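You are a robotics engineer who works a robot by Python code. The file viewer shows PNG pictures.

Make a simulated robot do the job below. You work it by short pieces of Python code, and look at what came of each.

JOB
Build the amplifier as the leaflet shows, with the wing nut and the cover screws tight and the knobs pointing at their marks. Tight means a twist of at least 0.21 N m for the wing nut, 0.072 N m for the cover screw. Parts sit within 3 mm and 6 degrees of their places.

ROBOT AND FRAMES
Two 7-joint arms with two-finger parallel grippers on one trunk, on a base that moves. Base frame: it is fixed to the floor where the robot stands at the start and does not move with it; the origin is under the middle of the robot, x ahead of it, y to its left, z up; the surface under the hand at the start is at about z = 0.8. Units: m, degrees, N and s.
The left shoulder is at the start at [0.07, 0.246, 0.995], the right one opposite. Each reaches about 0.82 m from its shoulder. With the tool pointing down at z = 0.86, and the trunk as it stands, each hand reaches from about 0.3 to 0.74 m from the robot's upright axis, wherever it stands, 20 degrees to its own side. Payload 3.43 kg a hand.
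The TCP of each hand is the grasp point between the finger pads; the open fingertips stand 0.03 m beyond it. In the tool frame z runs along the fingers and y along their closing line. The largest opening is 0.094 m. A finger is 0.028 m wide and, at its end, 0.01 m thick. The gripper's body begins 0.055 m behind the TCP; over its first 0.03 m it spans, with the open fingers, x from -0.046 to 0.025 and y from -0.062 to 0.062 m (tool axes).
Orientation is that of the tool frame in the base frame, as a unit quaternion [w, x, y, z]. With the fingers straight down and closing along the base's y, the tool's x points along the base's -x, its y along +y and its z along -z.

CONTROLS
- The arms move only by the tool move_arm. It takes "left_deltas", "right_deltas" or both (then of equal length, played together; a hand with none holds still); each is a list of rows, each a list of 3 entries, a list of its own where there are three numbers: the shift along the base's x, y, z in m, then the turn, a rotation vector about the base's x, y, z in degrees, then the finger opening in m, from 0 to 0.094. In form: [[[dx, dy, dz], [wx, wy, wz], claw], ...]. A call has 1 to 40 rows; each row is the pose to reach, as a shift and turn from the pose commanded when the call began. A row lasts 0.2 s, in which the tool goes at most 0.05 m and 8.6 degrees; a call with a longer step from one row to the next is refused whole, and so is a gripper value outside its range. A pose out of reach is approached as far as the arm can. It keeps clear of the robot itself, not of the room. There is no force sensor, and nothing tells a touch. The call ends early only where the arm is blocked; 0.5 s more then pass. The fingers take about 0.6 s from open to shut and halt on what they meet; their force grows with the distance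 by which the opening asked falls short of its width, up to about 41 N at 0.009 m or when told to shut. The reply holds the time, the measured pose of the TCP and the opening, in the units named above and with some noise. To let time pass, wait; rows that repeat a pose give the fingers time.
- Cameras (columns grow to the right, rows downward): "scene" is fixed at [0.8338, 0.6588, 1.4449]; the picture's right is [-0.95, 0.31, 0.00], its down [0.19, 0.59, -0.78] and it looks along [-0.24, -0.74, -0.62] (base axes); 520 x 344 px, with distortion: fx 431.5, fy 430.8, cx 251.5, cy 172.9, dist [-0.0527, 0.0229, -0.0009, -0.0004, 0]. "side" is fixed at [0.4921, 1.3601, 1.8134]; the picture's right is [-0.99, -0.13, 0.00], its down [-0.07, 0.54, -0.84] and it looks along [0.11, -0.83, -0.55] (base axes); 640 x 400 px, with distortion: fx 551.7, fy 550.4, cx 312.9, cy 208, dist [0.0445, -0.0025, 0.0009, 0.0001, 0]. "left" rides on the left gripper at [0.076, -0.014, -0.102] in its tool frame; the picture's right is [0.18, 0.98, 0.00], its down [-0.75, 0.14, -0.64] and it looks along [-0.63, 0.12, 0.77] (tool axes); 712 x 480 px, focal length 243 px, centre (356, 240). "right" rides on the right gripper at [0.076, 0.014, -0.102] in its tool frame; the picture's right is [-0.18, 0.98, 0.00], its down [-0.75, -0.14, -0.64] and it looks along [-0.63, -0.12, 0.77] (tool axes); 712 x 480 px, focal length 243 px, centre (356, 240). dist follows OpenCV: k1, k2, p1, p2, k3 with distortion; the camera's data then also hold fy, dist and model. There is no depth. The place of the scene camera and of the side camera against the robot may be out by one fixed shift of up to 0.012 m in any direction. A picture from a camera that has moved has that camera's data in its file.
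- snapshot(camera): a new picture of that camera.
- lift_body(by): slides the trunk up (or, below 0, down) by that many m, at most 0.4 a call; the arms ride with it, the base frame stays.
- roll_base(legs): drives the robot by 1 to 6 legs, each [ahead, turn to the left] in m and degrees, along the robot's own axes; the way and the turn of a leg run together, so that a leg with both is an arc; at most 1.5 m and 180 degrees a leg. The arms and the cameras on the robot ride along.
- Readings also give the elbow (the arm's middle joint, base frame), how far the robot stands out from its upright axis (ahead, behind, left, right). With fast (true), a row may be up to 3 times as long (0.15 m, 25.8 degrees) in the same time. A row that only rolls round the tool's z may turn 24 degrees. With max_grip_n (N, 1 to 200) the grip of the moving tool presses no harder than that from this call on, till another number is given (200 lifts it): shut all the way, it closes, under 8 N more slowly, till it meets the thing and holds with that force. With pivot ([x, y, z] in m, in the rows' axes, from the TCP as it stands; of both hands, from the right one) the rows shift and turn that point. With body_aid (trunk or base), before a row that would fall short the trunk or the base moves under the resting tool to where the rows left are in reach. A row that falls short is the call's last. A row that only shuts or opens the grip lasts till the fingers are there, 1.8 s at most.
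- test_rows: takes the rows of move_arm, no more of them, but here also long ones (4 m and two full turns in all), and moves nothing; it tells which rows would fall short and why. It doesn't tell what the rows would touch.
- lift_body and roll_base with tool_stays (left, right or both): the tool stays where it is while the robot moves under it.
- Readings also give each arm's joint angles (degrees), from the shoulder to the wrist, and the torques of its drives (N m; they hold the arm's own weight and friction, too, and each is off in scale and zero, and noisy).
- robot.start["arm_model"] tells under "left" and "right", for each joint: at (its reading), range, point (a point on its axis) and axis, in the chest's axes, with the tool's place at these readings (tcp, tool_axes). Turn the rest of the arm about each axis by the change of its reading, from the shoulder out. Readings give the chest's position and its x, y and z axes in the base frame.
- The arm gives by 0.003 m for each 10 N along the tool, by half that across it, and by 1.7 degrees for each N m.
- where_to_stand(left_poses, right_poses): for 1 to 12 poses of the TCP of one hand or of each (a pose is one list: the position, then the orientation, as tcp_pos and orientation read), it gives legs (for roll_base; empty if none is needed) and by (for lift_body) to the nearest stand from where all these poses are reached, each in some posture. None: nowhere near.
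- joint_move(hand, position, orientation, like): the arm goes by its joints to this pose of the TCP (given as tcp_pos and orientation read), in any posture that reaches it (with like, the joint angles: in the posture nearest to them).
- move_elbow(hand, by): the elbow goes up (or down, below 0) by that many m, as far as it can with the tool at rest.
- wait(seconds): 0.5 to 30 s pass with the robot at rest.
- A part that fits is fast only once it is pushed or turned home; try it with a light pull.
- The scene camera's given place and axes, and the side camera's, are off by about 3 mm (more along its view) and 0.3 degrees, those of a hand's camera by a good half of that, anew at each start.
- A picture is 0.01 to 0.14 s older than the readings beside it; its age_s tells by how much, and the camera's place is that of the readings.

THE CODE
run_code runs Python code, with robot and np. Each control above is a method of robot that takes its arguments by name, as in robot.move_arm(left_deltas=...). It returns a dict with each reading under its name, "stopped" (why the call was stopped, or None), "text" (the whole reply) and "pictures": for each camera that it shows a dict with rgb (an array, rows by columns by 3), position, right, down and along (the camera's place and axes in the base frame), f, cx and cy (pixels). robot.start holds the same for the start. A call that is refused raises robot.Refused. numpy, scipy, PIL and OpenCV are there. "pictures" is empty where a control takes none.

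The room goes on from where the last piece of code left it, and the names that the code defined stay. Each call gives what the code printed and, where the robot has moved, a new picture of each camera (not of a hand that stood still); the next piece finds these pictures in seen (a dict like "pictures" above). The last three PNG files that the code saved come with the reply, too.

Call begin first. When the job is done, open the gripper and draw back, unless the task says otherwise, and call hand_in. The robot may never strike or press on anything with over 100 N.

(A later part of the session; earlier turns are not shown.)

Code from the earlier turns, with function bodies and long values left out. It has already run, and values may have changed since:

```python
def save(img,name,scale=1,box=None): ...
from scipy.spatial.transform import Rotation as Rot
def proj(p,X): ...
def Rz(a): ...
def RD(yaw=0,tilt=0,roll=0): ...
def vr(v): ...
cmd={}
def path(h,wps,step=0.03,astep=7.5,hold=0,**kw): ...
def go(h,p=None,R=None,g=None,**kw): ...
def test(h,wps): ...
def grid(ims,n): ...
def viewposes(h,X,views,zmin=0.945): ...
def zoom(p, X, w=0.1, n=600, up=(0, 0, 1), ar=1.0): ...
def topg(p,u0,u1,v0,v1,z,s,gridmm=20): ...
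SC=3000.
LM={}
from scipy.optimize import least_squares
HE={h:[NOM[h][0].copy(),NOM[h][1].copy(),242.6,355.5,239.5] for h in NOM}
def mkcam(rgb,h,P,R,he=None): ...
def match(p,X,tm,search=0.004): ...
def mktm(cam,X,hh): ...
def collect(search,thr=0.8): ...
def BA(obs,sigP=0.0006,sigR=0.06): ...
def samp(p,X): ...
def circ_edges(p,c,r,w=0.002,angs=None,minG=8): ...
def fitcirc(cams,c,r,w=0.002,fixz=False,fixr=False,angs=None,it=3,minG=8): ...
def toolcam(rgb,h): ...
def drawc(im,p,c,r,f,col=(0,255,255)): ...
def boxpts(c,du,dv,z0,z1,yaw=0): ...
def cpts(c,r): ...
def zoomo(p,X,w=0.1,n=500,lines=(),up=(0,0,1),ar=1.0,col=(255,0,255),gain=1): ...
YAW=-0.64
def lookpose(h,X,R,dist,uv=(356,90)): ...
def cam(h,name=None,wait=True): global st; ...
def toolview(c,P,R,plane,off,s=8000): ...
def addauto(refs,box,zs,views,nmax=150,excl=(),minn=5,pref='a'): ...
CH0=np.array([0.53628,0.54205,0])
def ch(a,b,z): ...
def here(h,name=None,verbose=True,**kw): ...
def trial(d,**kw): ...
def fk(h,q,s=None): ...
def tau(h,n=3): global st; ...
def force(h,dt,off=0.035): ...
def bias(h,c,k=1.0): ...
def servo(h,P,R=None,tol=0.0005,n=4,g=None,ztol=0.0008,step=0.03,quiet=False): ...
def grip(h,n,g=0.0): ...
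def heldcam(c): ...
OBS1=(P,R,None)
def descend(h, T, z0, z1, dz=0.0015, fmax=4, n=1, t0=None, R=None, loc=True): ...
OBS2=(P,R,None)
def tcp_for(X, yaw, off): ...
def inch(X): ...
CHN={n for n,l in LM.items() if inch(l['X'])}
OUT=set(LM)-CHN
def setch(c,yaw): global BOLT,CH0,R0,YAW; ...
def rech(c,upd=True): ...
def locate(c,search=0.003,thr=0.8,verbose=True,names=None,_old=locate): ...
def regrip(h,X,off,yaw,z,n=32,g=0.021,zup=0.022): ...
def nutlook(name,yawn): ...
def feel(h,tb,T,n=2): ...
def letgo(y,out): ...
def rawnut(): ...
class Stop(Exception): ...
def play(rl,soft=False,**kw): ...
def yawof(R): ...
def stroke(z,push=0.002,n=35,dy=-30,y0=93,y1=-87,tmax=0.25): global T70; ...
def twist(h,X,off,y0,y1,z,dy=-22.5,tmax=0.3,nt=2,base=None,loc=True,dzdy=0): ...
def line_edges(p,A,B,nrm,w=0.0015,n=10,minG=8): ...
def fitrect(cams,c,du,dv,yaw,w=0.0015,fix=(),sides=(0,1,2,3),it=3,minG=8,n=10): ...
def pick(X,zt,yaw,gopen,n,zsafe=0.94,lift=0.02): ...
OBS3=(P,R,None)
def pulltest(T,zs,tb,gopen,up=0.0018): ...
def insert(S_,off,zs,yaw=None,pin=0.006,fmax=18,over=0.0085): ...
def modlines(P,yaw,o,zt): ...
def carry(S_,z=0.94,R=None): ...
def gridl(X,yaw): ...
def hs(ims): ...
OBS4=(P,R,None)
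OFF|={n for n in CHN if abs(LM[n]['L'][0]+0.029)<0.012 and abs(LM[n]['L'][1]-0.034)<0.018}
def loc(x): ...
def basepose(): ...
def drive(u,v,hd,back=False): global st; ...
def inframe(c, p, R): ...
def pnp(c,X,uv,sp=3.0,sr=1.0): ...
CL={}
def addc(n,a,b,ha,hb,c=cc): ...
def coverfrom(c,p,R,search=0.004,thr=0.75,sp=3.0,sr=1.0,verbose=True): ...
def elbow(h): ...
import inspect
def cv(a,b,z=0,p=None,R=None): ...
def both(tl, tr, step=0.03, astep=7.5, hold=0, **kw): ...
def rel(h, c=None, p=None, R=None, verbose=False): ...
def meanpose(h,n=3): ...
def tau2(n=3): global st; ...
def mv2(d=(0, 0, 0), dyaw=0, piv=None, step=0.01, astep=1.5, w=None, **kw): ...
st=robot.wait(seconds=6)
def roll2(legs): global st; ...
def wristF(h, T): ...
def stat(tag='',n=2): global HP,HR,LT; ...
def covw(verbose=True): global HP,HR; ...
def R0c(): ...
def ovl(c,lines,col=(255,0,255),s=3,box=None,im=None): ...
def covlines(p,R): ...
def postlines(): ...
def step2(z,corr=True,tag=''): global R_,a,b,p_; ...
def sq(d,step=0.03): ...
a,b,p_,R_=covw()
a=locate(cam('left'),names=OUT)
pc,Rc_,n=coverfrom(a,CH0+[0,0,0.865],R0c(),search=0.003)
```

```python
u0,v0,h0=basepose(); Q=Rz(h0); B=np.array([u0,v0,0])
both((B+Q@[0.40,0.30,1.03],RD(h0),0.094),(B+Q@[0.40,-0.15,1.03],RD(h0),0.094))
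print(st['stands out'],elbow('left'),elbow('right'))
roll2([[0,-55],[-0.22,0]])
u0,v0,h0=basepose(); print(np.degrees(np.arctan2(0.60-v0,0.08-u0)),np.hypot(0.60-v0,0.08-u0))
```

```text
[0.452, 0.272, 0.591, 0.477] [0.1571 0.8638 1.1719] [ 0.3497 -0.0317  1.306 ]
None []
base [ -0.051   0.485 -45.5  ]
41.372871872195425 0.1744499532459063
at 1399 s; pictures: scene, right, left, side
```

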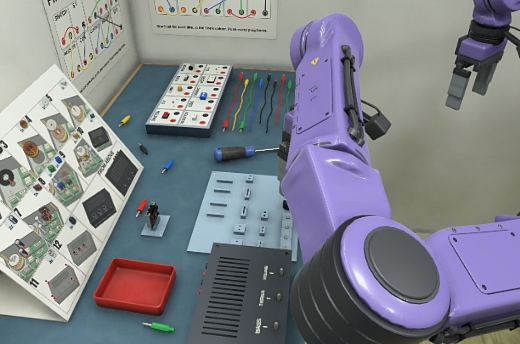

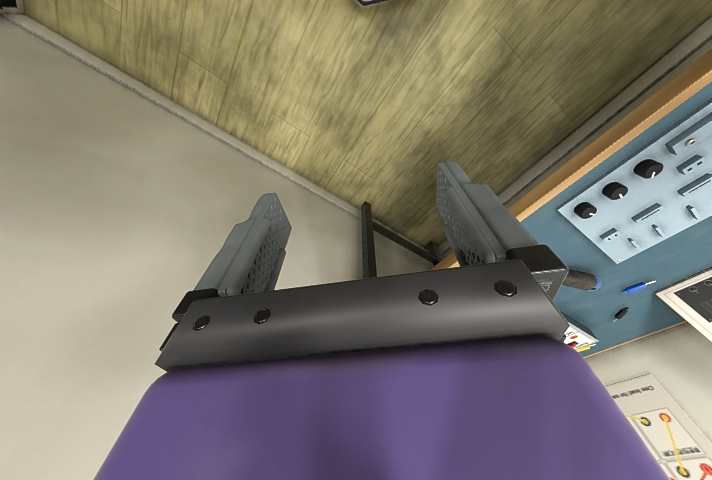

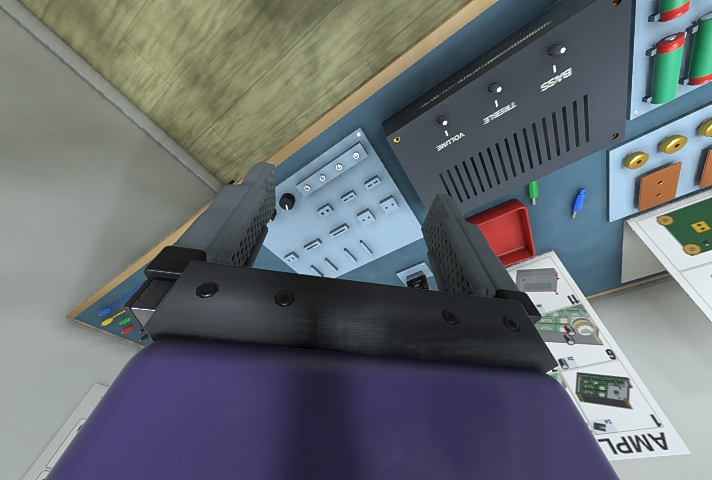

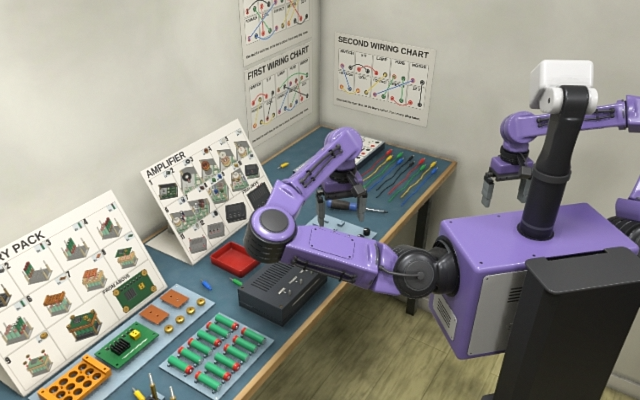

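```python
drive(0.075,0.60,0)
for h in ('left','right'):
    c=meanpose(h); bias(h,c)
go('left',[0.42,0.98,1.03],RD(0))
# hidden landmarks off
for n in CHN:
    OFF.add(n)
SV=[]
for P,y in [([0.56,0.44,0.935],0),([0.60,0.50,0.93],0),([0.56,0.63,0.935],0),([0.66,0.62,0.93],0),([0.66,0.45,0.93],0),([0.54,0.50,0.935],70),([0.54,0.66,0.935],70),([0.54,0.56,0.935],-70),([0.54,0.40,0.935],-70)]:
    if not go('right',P,RD(y),soft=True): print('skip',P); continue
    c=locate(cam('right'),names=OUT); SV.append(c)
save(grid([c['rgb'] for c in SV],3),'a.png')
```

```text
[[0, 87.9820041431094], [0.17072982075614357, 0], [0, -42.48200414310938]]
None []
base (np.float64(0.07504161758047734), np.float64(0.6064319051887899), 1.1999999999999993) [0.453, 0.272, 0.591, 0.475]
locate n 6 / 6 med 0.17 corr [-0.57  0.18 -0.62 -0.05  0.1  -0.11] sd [0.14 0.18 0.16]
locate n 4 / 4 med 0.22 corr [ 0.11 -0.13 -0.34 -0.13 -0.06  0.14] sd [0.23 0.35 0.36]
locate n 15 / 15 med 0.2 corr [ 0.15 -0.53 -0.27 -0.27 -0.01 -0.06] sd [0.12 0.17 0.15]
locate n 4 / 4 med 0.31 corr [-1.15  0.51 -0.07  0.    0.22  0.45] sd [0.15 0.22 0.23]
locate: few 2
locate: few 2
locate n 17 / 17 med 0.14 corr [-0.49 -0.43 -0.68 -0.24  0.16  0.27] sd [0.14 0.17 0.23]
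locate: few 2
locate n 4 / 4 med 0.21 corr [ 0.07 -0.51  0.11 -0.11  0.04  0.27] sd [0.18 0.18 0.32]
at 1433 s; pictures: scene, right, left, side
```

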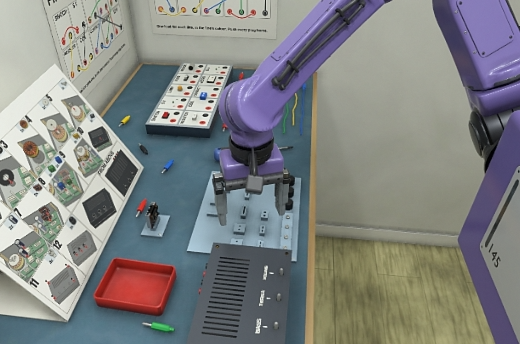

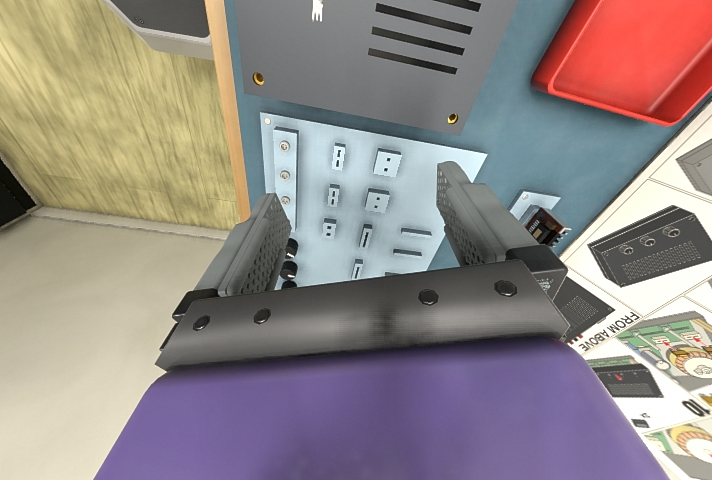

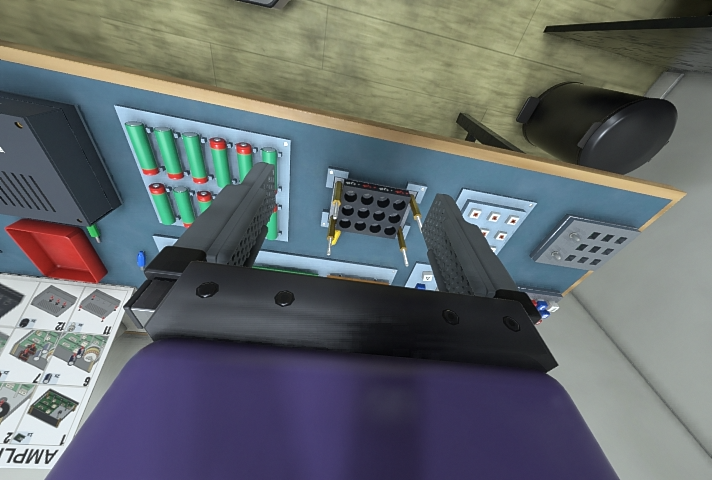

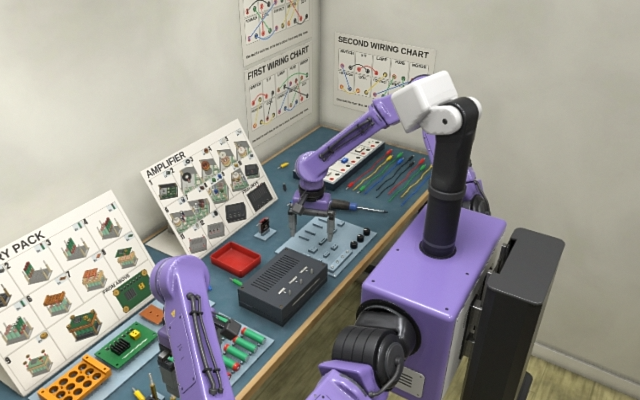

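```python
def coverjoint(cams,p,R,search=0.003):
    obs=[]
    for c in cams:
        k=inframe(c,p,R); X=[];uv=[];Xo=[];uo=[]
        for n,l in CL.items():
            if n in('s1','s2','s3','FL','FR','RL','RR'): continue
            Y,s=match(k,l['X'],l['tm'],search)
            if s>0.8: X.append(l['X']); uv.append(proj(k,Y)[0])
        for n in OUT:
            if n in OFF: continue
            Y,s=match(c,LM[n]['X'],LM[n]['tm'],search)
            if s>0.8: Xo.append(LM[n]['X']); uo.append(proj(c,Y)[0])
        obs.append((np.array(X).reshape(-1,3),np.array(uv).reshape(-1,2),np.array(Xo).reshape(-1,3),np.array(uo).reshape(-1,2)))
    def mk(x,i): c=cams[i]; y=x[6+6*i:12+6*i]; return mkcam(c['rgb'],c['hand'],c['P']+y[:3]/1000,vr(y[3:]*0.1)@c['Rt'])
    def f(x):
        pp=p+x[:3]/1000; RR=vr(x[3:6])@R; out=[]
        for i,(X,uv,Xo,uo) in enumerate(obs):
            XX=np.vstack([pp+X@RR.T,Xo]); 
            if len(XX):
                e=(proj(mk(x,i),XX)-np.vstack([uv,uo]))/0.25; nrm=np.linalg.norm(e,axis=1,keepdims=True); out.append((e*np.sqrt(2*np.log1p(nrm**2/2)/(nrm**2+1e-12))).ravel())
        return np.concatenate(out+[x[6:]/0.6])
    r=least_squares(f,np.zeros(6+6*len(cams))); x=r.x
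    print('obs',[(len(o[0]),len(o[2])) for o in obs],'rms',np.sqrt(np.mean(r.fun**2)).round(2),'sd',np.round(np.sqrt(np.diag(np.linalg.inv(r.jac.T@r.jac)))[:6],2))
    return p+x[:3]/1000,vr(x[3:6])@R,[mk(x,i) for i in range(len(cams))]
cp,cR,SV2=coverjoint(SV,CH0+[0,0,0.8655],R0c())
print(np.round(cp*1000,2),np.round(Rot.from_matrix(cR).as_euler('xyz',degrees=True),2),'in chassis',np.round(R0c().T@(cp-CH0)*1000,2))
ims=[]
for (a_,b_) in [(-61,-96),(61,-96),(-61,96),(61,96)]:
    X=cv(a_,b_,0,cp,cR); 
    cs=[c for c in SV2 if (lambda uv:20<uv[0]<690 and 10<uv[1]<170)(proj(c,X)[0])]
    cs.sort(key=lambda c:np.linalg.norm((c['position']-X)[:2]))
    print(a_,b_,fitcirc(cs,X,0.00305,w=0.001,fixz=True),np.round(X*1000,2),np.round(ch(a_,b_,862.2)*1000,2))
    for c in (cs*3)[:3]: ims.append(zoomo(c,X,0.02,300,cpts(ch(a_,b_,862.2),0.0019),up=(1,0,0),gain=1.4))
save(grid(ims,6),'b.png')
```

```text
obs [(23, 6), (16, 4), (24, 15), (8, 4), (3, 2), (23, 2), (12, 17), (25, 2), (2, 4)] rms 0.5 sd [0.05 0.06 0.11 0.05 0.07 0.02]
[536.87 542.   865.46] [-0.03 -0.01 -0.94] in chassis [  0.16  -0.19 865.46]
-61 -96 (array([474.35, 447.07, 865.49,   3.02]), 140, 238) [474.3  447.02 865.49] [474.22 447.16 862.2 ]
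61 -96 (array([596.27, 445.15, 865.52,   3.04]), 163, 239) [596.28 445.01 865.52] [596.21 445.25 862.2 ]
-61 96 (array([477.78, 638.51, 865.39,   2.99]), 90, 120) [477.45 638.99 865.39] [477.22 639.13 862.2 ]
61 96 (array([599.2 , 636.72, 865.42,   3.  ]), 117, 179) [599.44 636.99 865.42] [599.2  637.23 862.2 ]
at 1433 s; pictures: b.png
```

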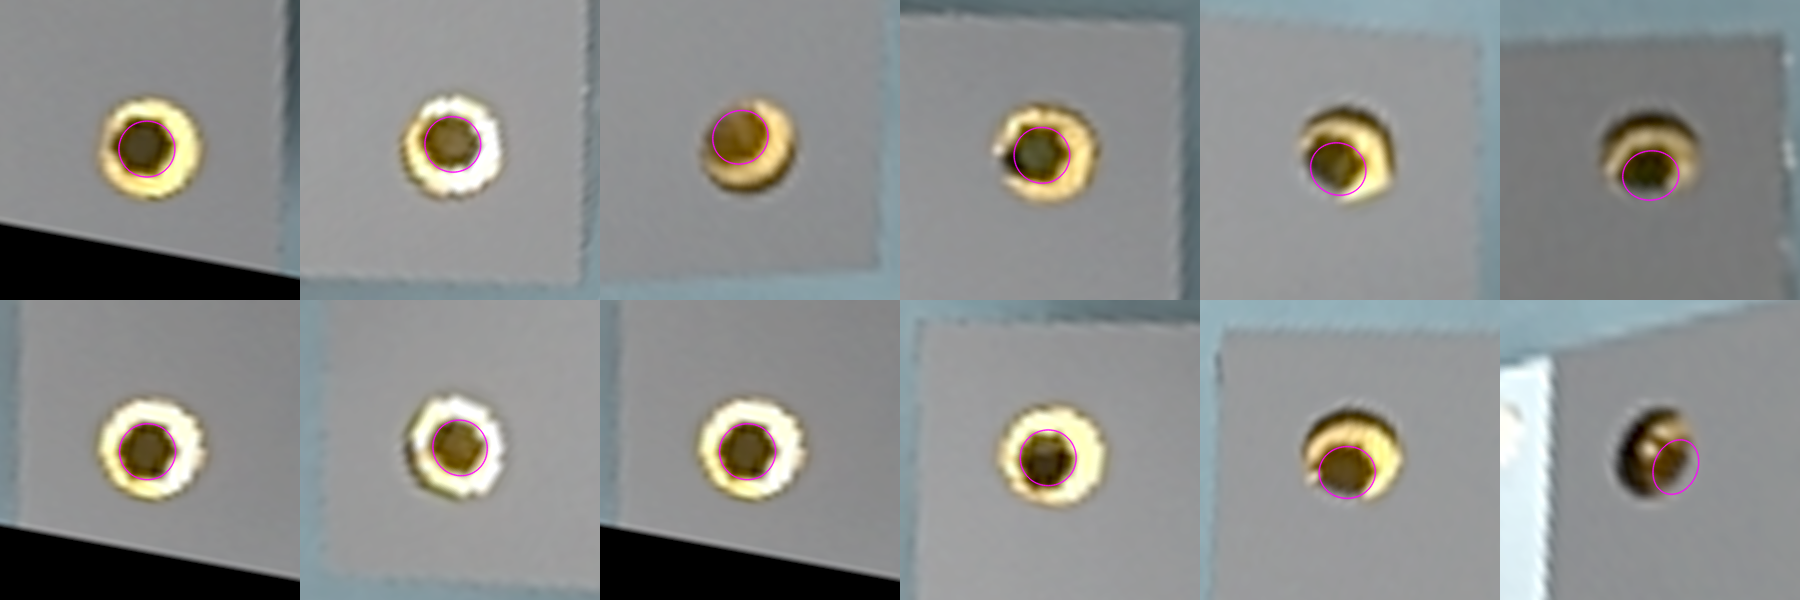

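```python
CHN_old=set(CHN); CHN=set()
ZC=cp[2]
for n,l in CL.items():
    if n in('s1','s2','s3','FL','FR','RL','RR'): continue
    X=cp+cR@l['X']
    cs=[c for c in SV2 if (lambda uv:25<uv[0]<685 and 18<uv[1]<155)(proj(c,X)[0])]
    LM['c_'+n]=dict(X=X,tm=l['tm'],L=Rz(YAW).T@(X-CH0)); CHN.add('c_'+n)
for c in SV: locate(c)
# side views
VW=[]
for X,yaw,tilt,uv in [(ch(0,-105,830),90,25,(356,110)),(ch(-70,-60,830),0,30,(356,110)),([0.4773,0.35,0.818],0,35,(356,110))]:
    (P,R,_),=viewposes('right',X,[(yaw,tilt,uv)],zmin=0.915); print(np.round(P,3))
    if go('right',[P[0],P[1],0.95],R,soft=True) and go('right',P,R,soft=True): VW.append(here('right'))
    go('right',cmd['right'][0]+[0,0,0.03])
save(grid([c['rgb'] for c in VW],2),'a.png')
```

```text
locate n 27 / 29 med 0.16 corr [-0.03  0.18  0.2   0.   -0.01  0.13] sd [0.08 0.09 0.09]
locate n 19 / 20 med 0.13 corr [ 0.06  0.22  0.01 -0.32  0.01  0.08] sd [0.07 0.07 0.15]
locate n 39 / 39 med 0.15 corr [ 0.02  0.06 -0.04 -0.15 -0.01 -0.13] sd [0.07 0.08 0.08]
locate n 12 / 12 med 0.22 corr [ 0.13 -0.11 -0.22  0.28  0.07  0.48] sd [0.08 0.11 0.14]
locate n 5 / 5 med 0.24 corr [ 0.62  0.09 -0.14 -0.02 -0.15 -0.01] sd [0.1  0.14 0.32]
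locate n 25 / 25 med 0.11 corr [-0.15 -0.04 -1.13 -0.14  0.03 -0.02] sd [0.09 0.11 0.17]
locate n 29 / 29 med 0.13 corr [ 0.05 -0.05 -0.06  0.06  0.16  0.09] sd [0.09 0.07 0.14]
locate n 26 / 27 med 0.11 corr [-0.76  0.4  -0.11 -0.09  0.    0.  ] sd [0.08 0.08 0.15]
locate n 6 / 6 med 0.14 corr [-0.05 -0.02 -0.02 -0.01 -0.03  0.25] sd [0.13 0.11 0.26]
[0.541 0.438 0.918]
locate n 26 / 29 med 0.15 corr [-0.31  0.15  0.54 -0.1  -0.13  0.22] sd [0.1  0.14 0.12]
[0.459 0.477 0.917]
STOPPED None ['right hand out of reach, approached as far as the arm can: row 11 (row 11: joint 4 at its end (1 is at the shoulder); short by 0.005 m and 3.0 degrees)']
[0.448 0.345 0.918]
STOPPED None ['right hand out of reach, approached as far as the arm can: row 1 (row 1: joint 4 at its end (1 is at the shoulder); short by 0.021 m and 3.0 degrees)']
at 1445 s; pictures: scene, right, side, a.png
```

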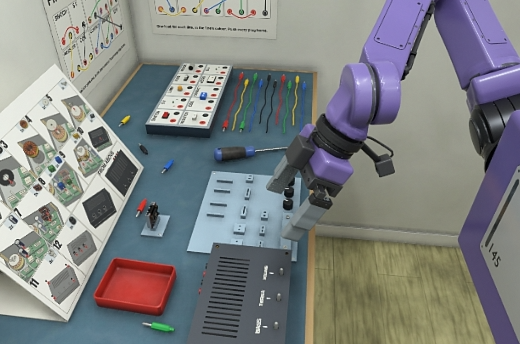

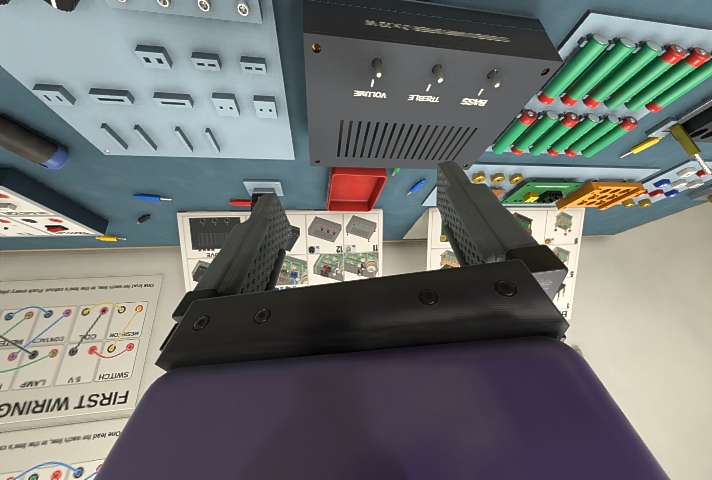

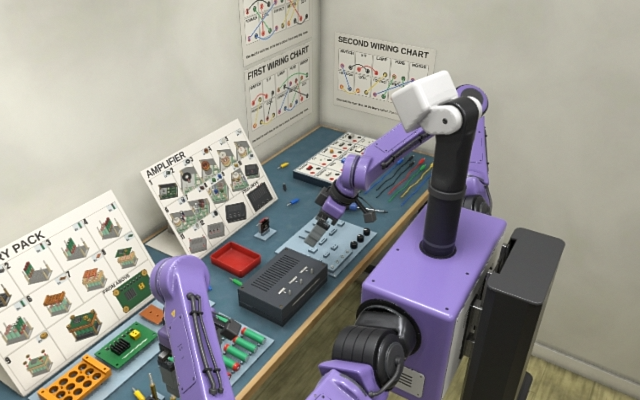

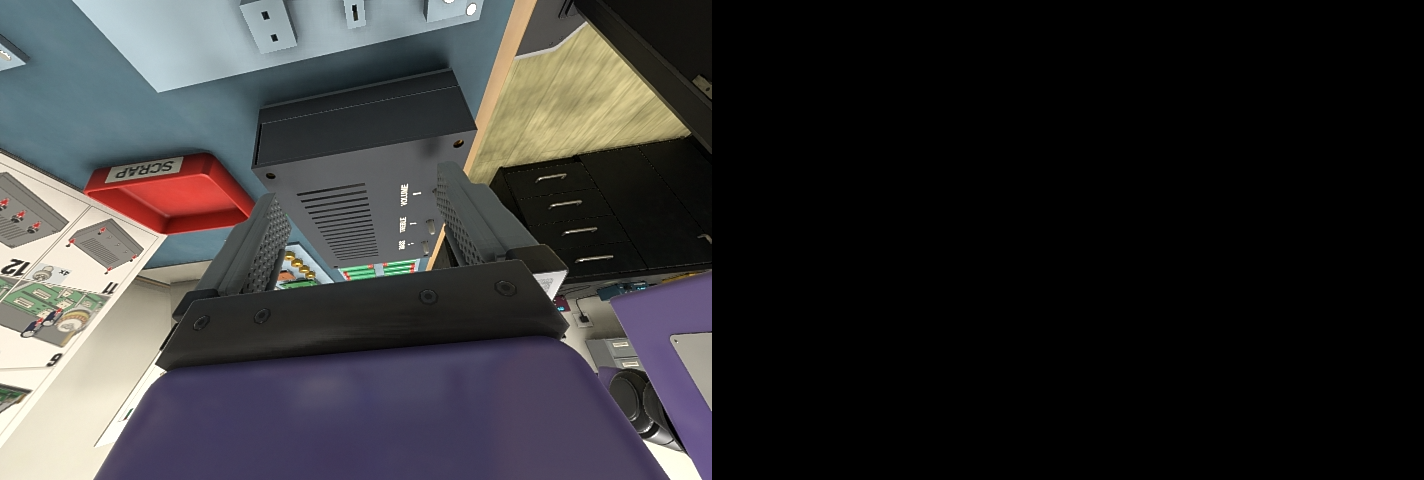

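```python
go('right',[0.52,0.38,0.97],RD(0))
c=meanpose('right'); bias('right',c)
SCV=[]
for X,yaw,tilt,uv,zm in [([0.4773,0.335,0.818],0,0,(356,70),0.875),([0.4773,0.335,0.818],90,30,(356,110),0.89),([0.4773,0.23,0.818],90,20,(356,90),0.89),([0.4773,0.225,0.818],0,0,(356,60),0.875),([0.4773,0.30,0.818],-90,25,(356,110),0.90)]:
    (P,R,_),=viewposes('right',X,[(yaw,tilt,uv)],zmin=zm); print(np.round(P,3))
    go('right',[cmd['right'][0][0],cmd['right'][0][1],0.95])
    if go('right',[P[0],P[1],0.95],R,soft=True) and go('right',P,R,soft=True): SCV.append(here('right'))
go('right',[cmd['right'][0][0],cmd['right'][0][1],0.95]); go('right',[0.52,0.36,0.95],RD(0))
SC_=[np.array(x)/1000 for x in [(477.55,391.5,819.9),(477.29,363.64,819.9),(477.0,335.59,819.9),(476.69,307.61,819.9)]]
ims=[]
for c in SCV:
    for X in SC_[1:]: ims.append(zoomo(c,X,0.02,330,up=(0,0,1)))
save(grid([ims[i] for i in (0,1,2,3,4,5,12,13,14)],3),'a.png')
```

```text
[0.539 0.324 0.876]
locate n 9 / 11 med 0.37 corr [-0.15 -0.89  0.77  0.31 -0.09  0.21] sd [0.07 0.1  0.09]
[0.484 0.341 0.891]
locate n 8 / 9 med 0.36 corr [ 0.09  0.06  0.02  0.03 -0.22  0.1 ] sd [0.18 0.31 0.21]
[0.486 0.257 0.893]
locate: few 2
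[0.543 0.214 0.876]
locate n 3 / 3 med 0.41 corr [ 0.12  0.03  0.53  0.14 -0.05  0.33] sd [0.11 0.17 0.28]
[0.471 0.296 0.902]
locate: few 2
at 1477 s; pictures: scene, right, side, a.png
```

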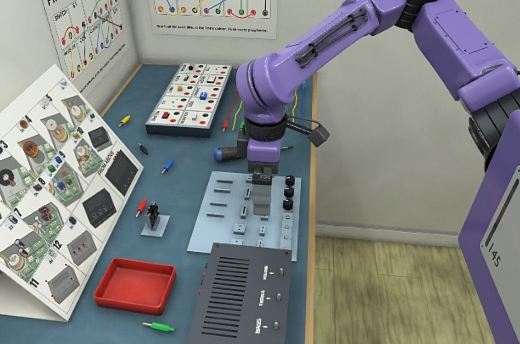

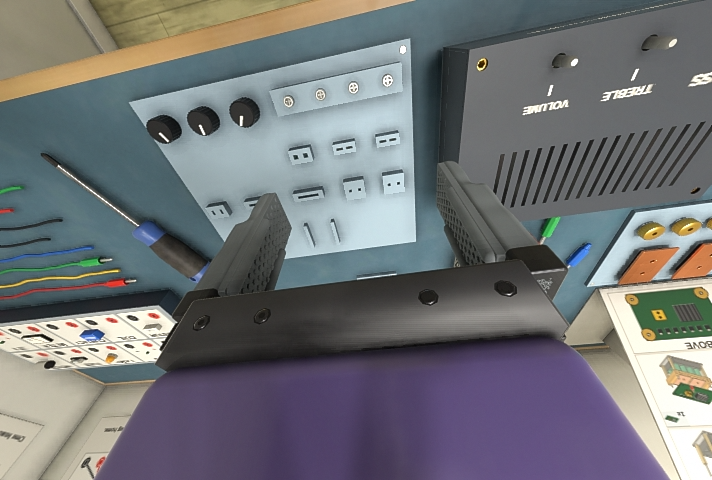

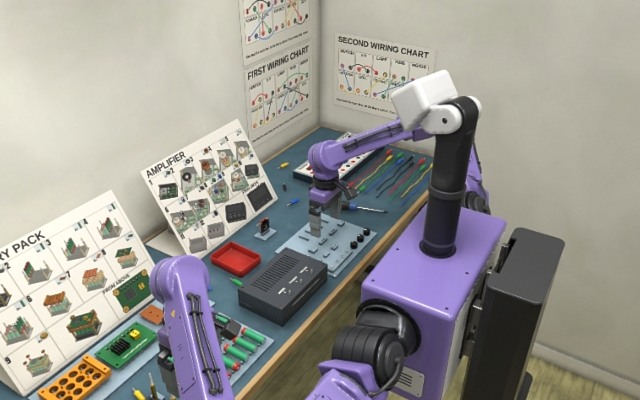

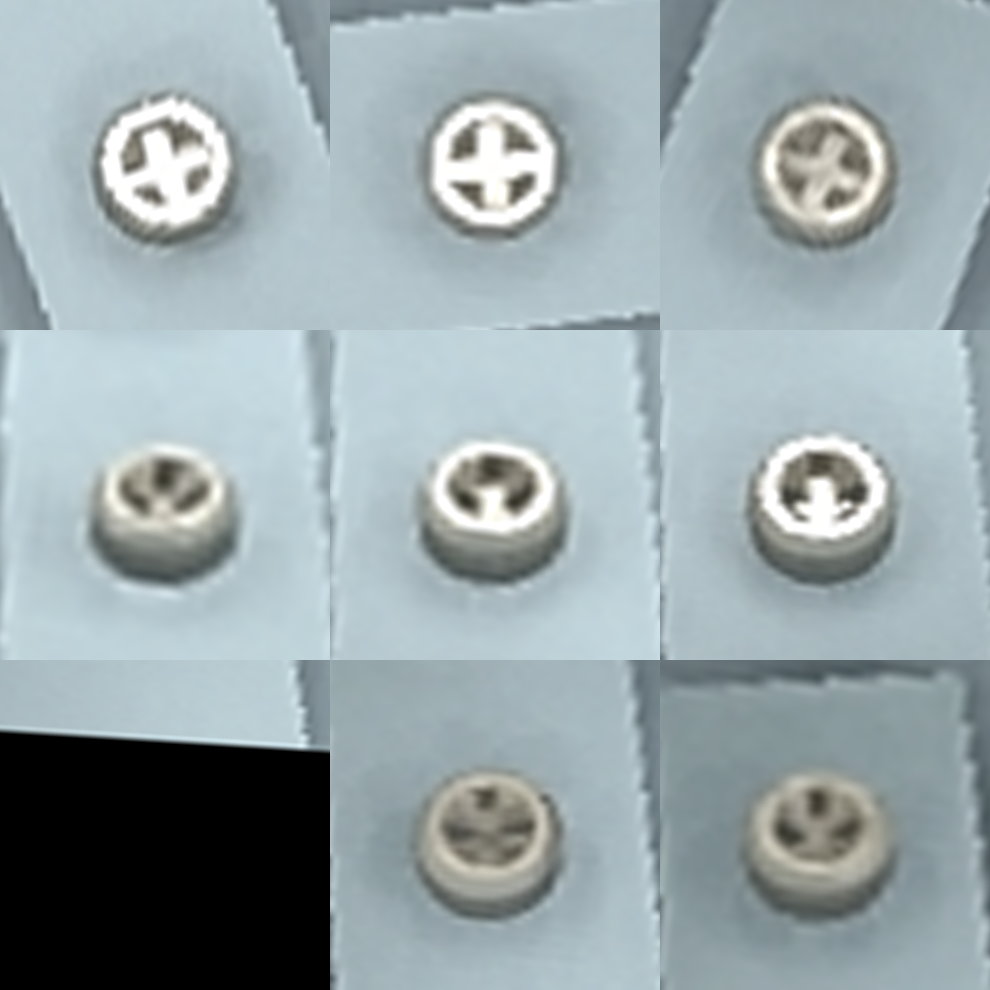

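```python
allv=[c for c in SCV if c.get('n',0)>=3]+[c for c in SV2[:1]]+[SV2[-1]]
# strip top: corners
ims=[topg(c,0.455,0.50,0.285,0.41,0.8155,8000,10) for c in (SCV[0],SCV[1],SV2[-1])]
save(np.vstack(ims),'a.png')
```

```text
at 1477 s; pictures: a.png
```

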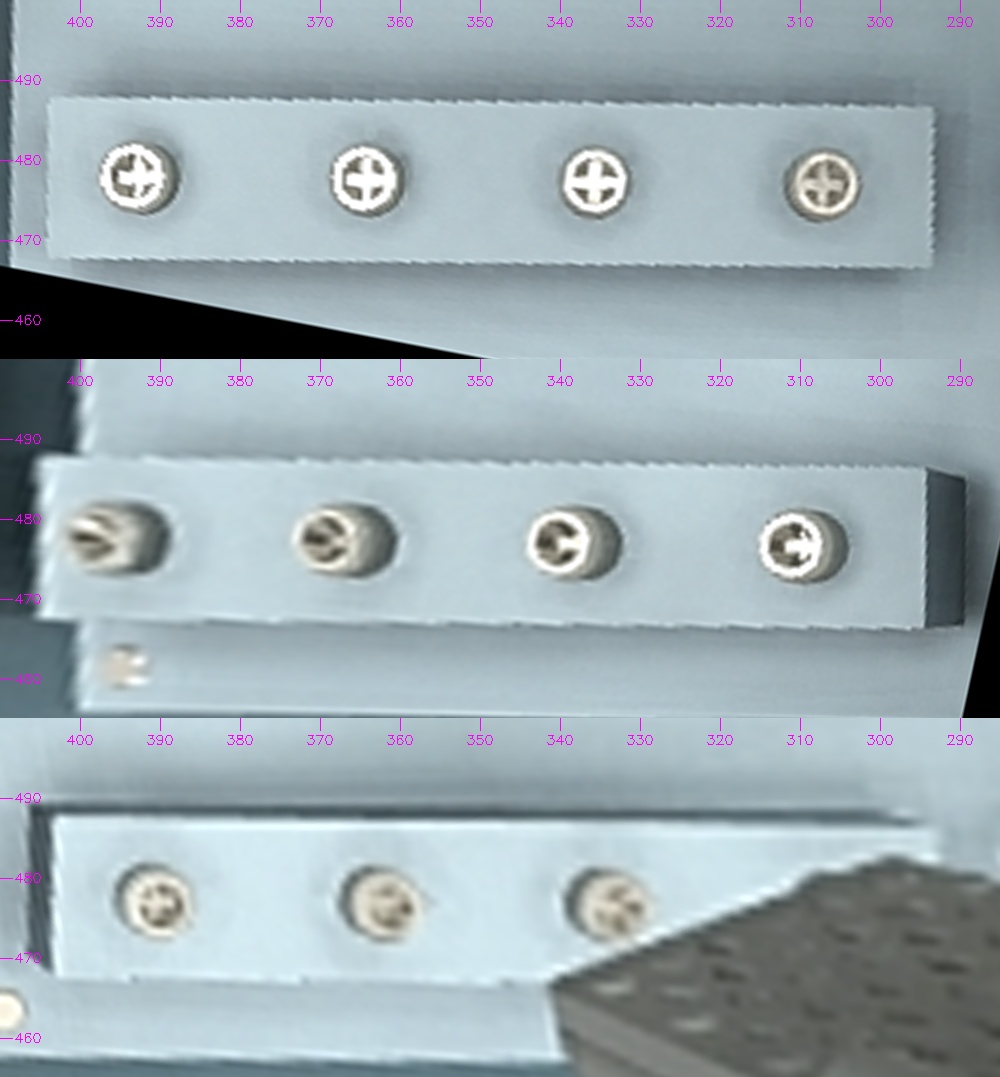

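```python
cs=[SCV[0],SCV[1],SV2[-1],SV2[0]]
print(fitrect([SCV[0],SCV[1],SV2[0]],[0.4772,0.3485,0.8163],0.020,0.110,-0.6,minG=4,n=14))
for X in SC_:
    print('outer',fitcirc([SCV[0]],[X[0],X[1],0.8175],0.0045,w=0.0008,fixz=True),'base from side',fitcirc([SCV[1]],[X[0],X[1],0.8164],0.0045,w=0.001,fixz=True,fixr=True,angs=np.arange(-150,-30,6)))
ims=[]
for c in (SCV[0],SCV[1],SV2[-1]):
    for X in SC_[:3]:
        ims.append(zoomo(c,X-[0,0,0.002],0.016,330,cpts([X[0],X[1],0.8164],0.0045)+cpts([X[0],X[1],0.8204],0.0037),up=(1,0,0)))
save(grid(ims,3),'a.png')
```

```text
(array([477.18, 348.89, 816.3 ,  20.06, 110.03,  -0.65]), 154, 168)
outer (array([477.69, 391.04, 817.5 ,   4.3 ]), 47, 60) base from side (array([477.58, 392.01, 816.4 ,   4.5 ]), 22, 20)
outer (array([476.85, 363.15, 817.5 ,   4.04]), 37, 59) base from side (array([477.21, 363.95, 816.4 ,   4.5 ]), 22, 20)
outer (array([477.26, 335.7 , 817.5 ,   3.82]), 61, 60) base from side (array([476.89, 335.96, 816.4 ,   4.5 ]), 22, 20)
outer (array([476.58, 308.53, 817.5 ,   4.08]), 40, 60) base from side (array([476.51, 307.87, 816.4 ,   4.5 ]), 22, 20)
at 1477 s; pictures: a.png
```

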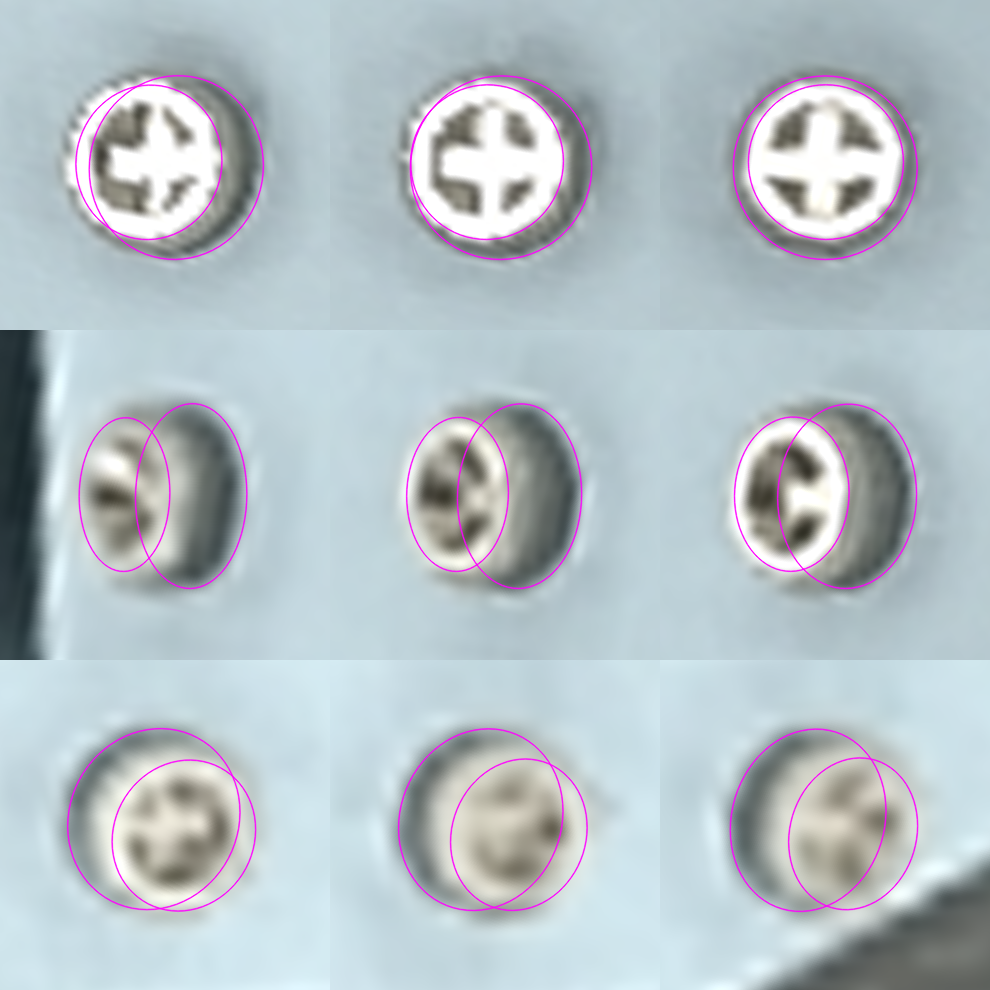

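```python
SCP=[np.array([x[0],x[1],0])/1000 for x in [(477.6,391.7),(477.25,363.75),(476.95,335.8),(476.6,307.8)]]
offS=np.array([0,-0.00035])
print(SC)
T=tcp_for(SCP[0],0,offS)
go('right',T+[0,0,0.93],RD(0),0.017)
c=servo('right',T+[0,0,0.875],RD(0),n=2)
c=servo('right',T+[0,0,0.8495],RD(0),n=4,step=0.01,tol=0.0005)
tb=tau('right',3)
c,F=descend('right',T,0.8495,0.844,dz=0.0015,fmax=2,t0=tb)
save(zoom(c,SCP[0]+[0,0,0.818],0.05,600,up=(1,0,0)),'a.png')
```

```text
3000.0
  servo 0 n 19 e [ 0.68 -2.32  0.07] er [-0.11  0.07 -0.02]
  servo 1 n 19 e [0.53 0.04 0.07] er [-0.15  0.06 -0.01]
  servo 0 n 15 e [ 0.1   0.69 -0.47] er [-0.15  0.06  0.  ]
  servo 1 n 15 e [ 0.11  0.67 -0.38] er [-0.14  0.06 -0.  ]
  servo 2 n 15 e [1.2  0.61 0.53] er [ 0.34  0.03 -0.05]
  servo 3 n 14 e [ 0.69 -0.15 -0.49] er [ 0.34  0.07 -0.03]
  z 848.0 at [ -0.3   -0.17 847.89] F [ 0.1   0.18 -0.51 -0.  ] gap 0.0174
  z 846.5 at [ -1.27  -0.29 846.83] F [ 0.3  -0.08  0.47  0.02] gap 0.0174
  z 845.0 at [ -0.28  -0.09 845.8 ] F [-0.18 -0.06 -0.1  -0.03] gap 0.0174
  z 844.0 at [ -0.31  -0.02 845.75] F [ 0.1  -0.32  1.99 -0.02] gap 0.0174
at 1490 s; pictures: scene, right, side, a.png
```

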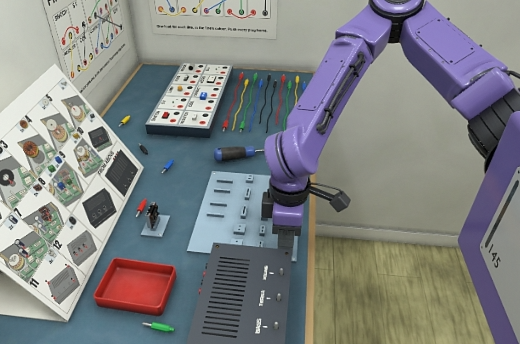

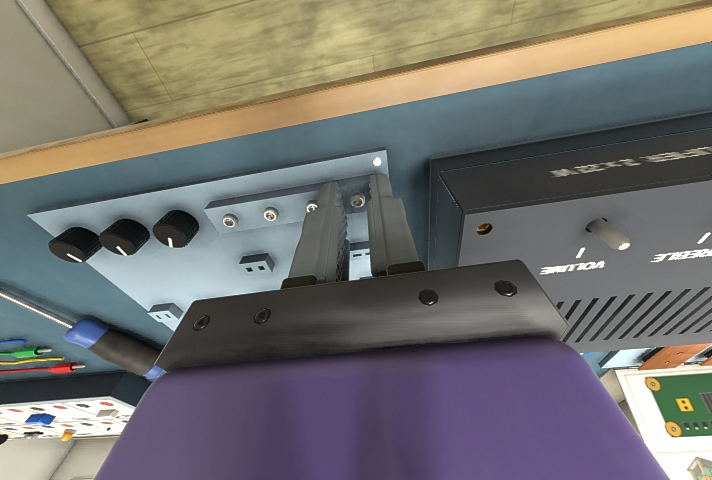

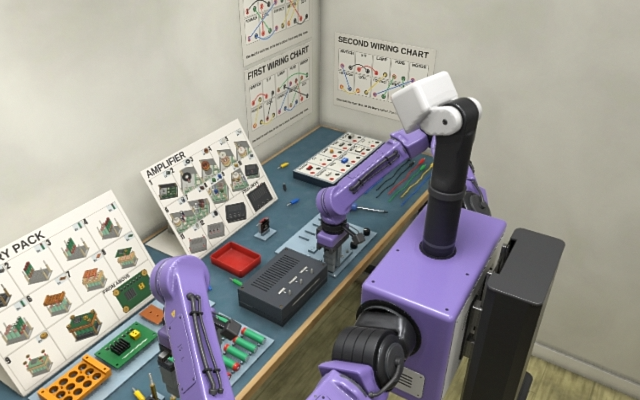

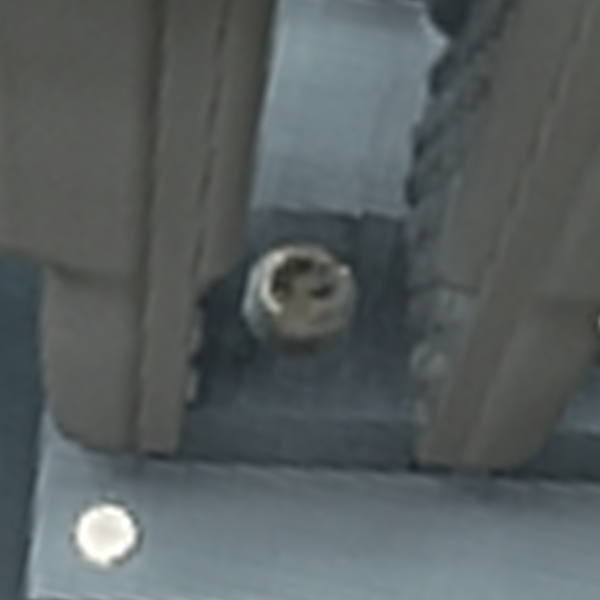

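```python
TIP=0.0295
grip('right',25); OFF.add('sc1'); cg=here('right',verbose=False); print(np.round((cg['P']-T)*1000,2),np.round(force('right',tau('right',2)-tb),2))
go('right',cmd['right'][0]+[0,0,0.005],step=0.002); print('lift F',np.round(force('right',tau('right',1)-tb),2))
go('right',cmd['right'][0]+[0,0,0.02],step=0.005)
c=here('right'); print(c['gap'])
H0=c['P']+c['Rt']@[0,offS[1],TIP]
save(np.hstack([zoom(cg,SCP[0]+[0,0,0.818],0.04,600,up=(1,0,0)),zoom(c,H0+[0,0,0.0017],0.04,600,up=(1,0,0))]),'a.png')
```

```text
gap 0.0079
[ -0.45   0.25 845.73] [-0.07 -0.83  3.28  0.02]
lift F [-0.67 -0.04 -0.25 -0.03]
locate n 17 / 19 med 0.14 corr [-0.1   0.13 -0.84 -0.12  0.13 -0.14] sd [0.08 0.1  0.08]
0.0079
at 1497 s; pictures: scene, right, side, a.png
```

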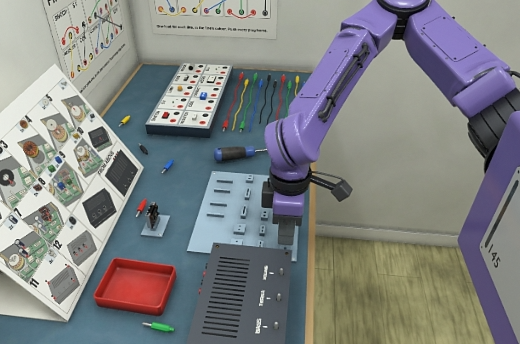

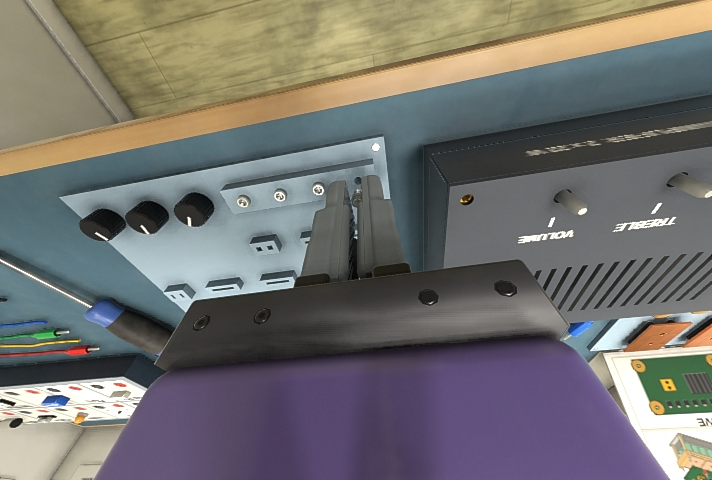

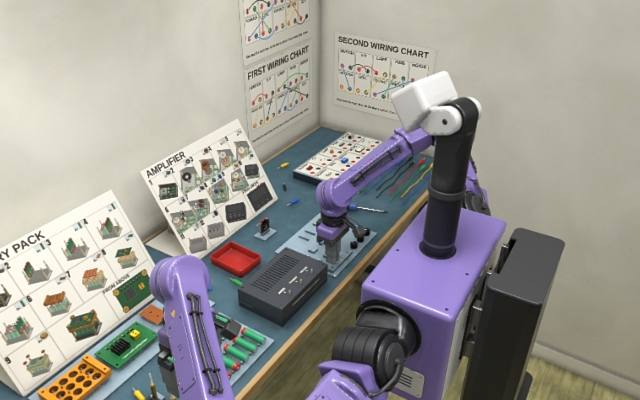

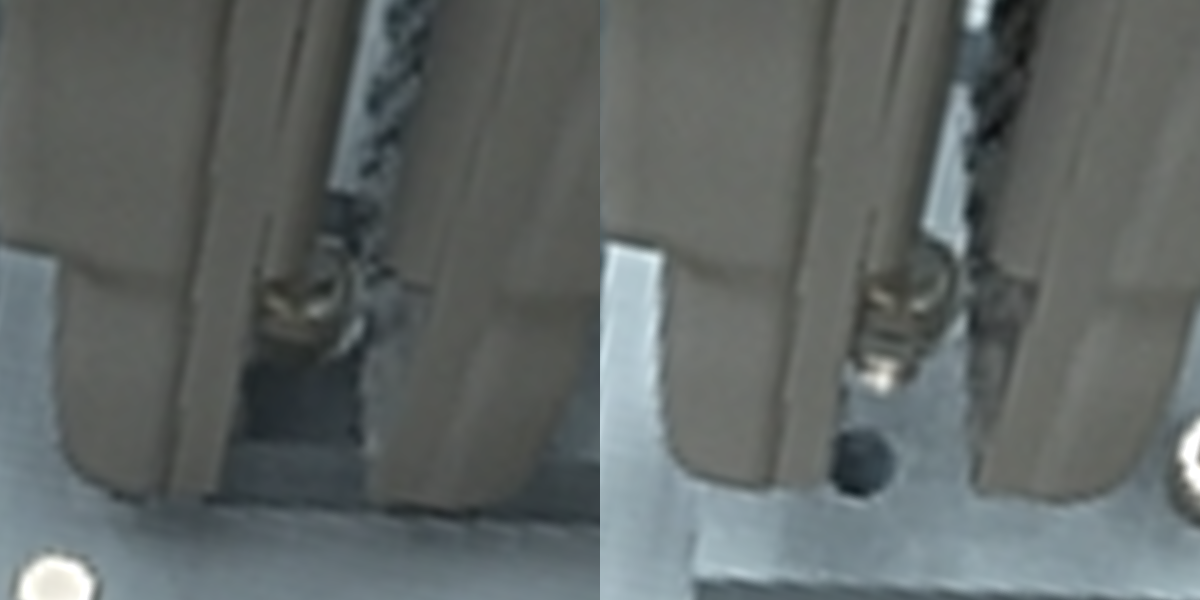

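```python
off1=(SCP[0]-cg['P'])[:2]; print('off',off1*1000)
go('right',[cmd['right'][0][0],cmd['right'][0][1],0.98]); go('right',[0.50,0.56,0.98],RD(0))
Xs=np.array([0.50,0.56,0.948])
RL=RD(-80,62); PL=lookpose('left',Xs,RL,0.195,(356,100)); print(np.round(PL,3),np.round(PL+RL@HE['left'][0],3))
print(test('left',[([0.47,0.85,1.03],RD(-40,30),None),(PL-RL[:,2]*0.08,RL,None),(PL,RL,None)]))
```

```text
off [ 0.4482 -0.6016]
[0.496 0.621 1.028] [0.461 0.741 1.009]
every row is in reach
at 1500 s; pictures: scene, right, side
```

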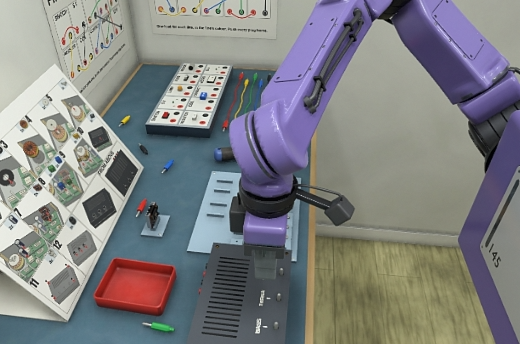

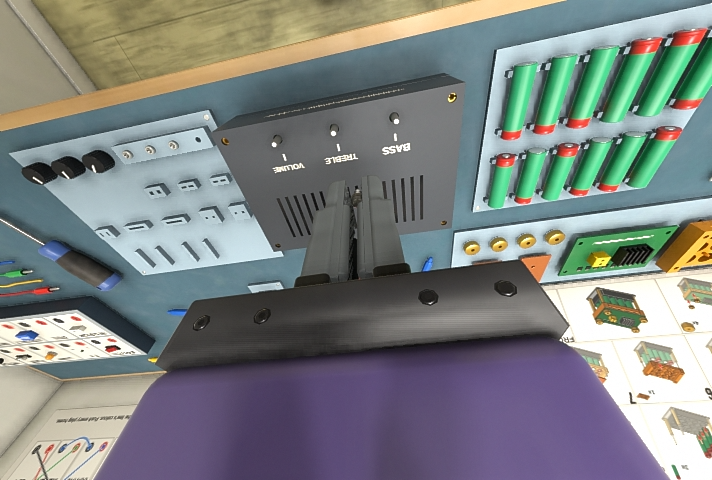

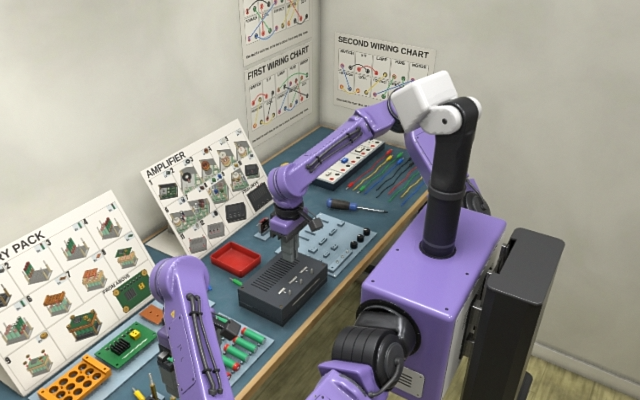

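```python
RL=RD(-80,68); PL=lookpose('left',Xs,RL,0.245,(356,125)); print(np.round(PL,3),np.round(PL+RL@HE['left'][0],3),np.round(PL+RL[:,2]*0.03,3))
path('left',[([0.47,0.85,1.03],RD(-40,30),None),(PL-RL[:,2]*0.08,RL,None),(PL,RL,None)])
def shank(cl,cr,off):
    B=cr['P']+cr['Rt']@[-off[0],off[1],TIP]
    L=[np.array([B+cr['Rt']@[s*0.002*np.sin(t),s*0.002*np.cos(t),z] for z in(0,0.008)]) for s in(1,-1) for t in (0,np.pi/2)]
    return zoomo(cl,B-[0,0,0.002],0.04,600,[np.array([B,B+cr['Rt'][:,2]*0.01])]+cpts(B,0.0045),gain=1.3)
cl=here('left'); cr=here('right'); i1=shank(cl,cr,off1)
go('right',None,RD(90)); cl=here('left'); cr=here('right'); i2=shank(cl,cr,off1)
save(np.hstack([i1,i2]),'a.png')
```

```text
[0.481 0.679 1.013] [0.446 0.797 0.981] [0.485 0.652 1.001]
locate n 21 / 22 med 0.1 corr [ 0.31 -0.36 -0.48 -0.03 -0.22  0.18] sd [0.2  0.25 0.18]
locate n 40 / 42 med 0.12 corr [-0.62 -0.92 -0.56 -0.47  0.44  0.37] sd [0.12 0.11 0.12]
locate n 22 / 23 med 0.14 corr [ 0.31 -0.35 -0.49 -0.07 -0.21  0.17] sd [0.2  0.25 0.18]
locate n 23 / 23 med 0.1 corr [-0.43  0.52 -0.11  0.06  0.05 -0.06] sd [0.12 0.11 0.19]
at 1509 s; pictures: scene, right, left, side, a.png
```

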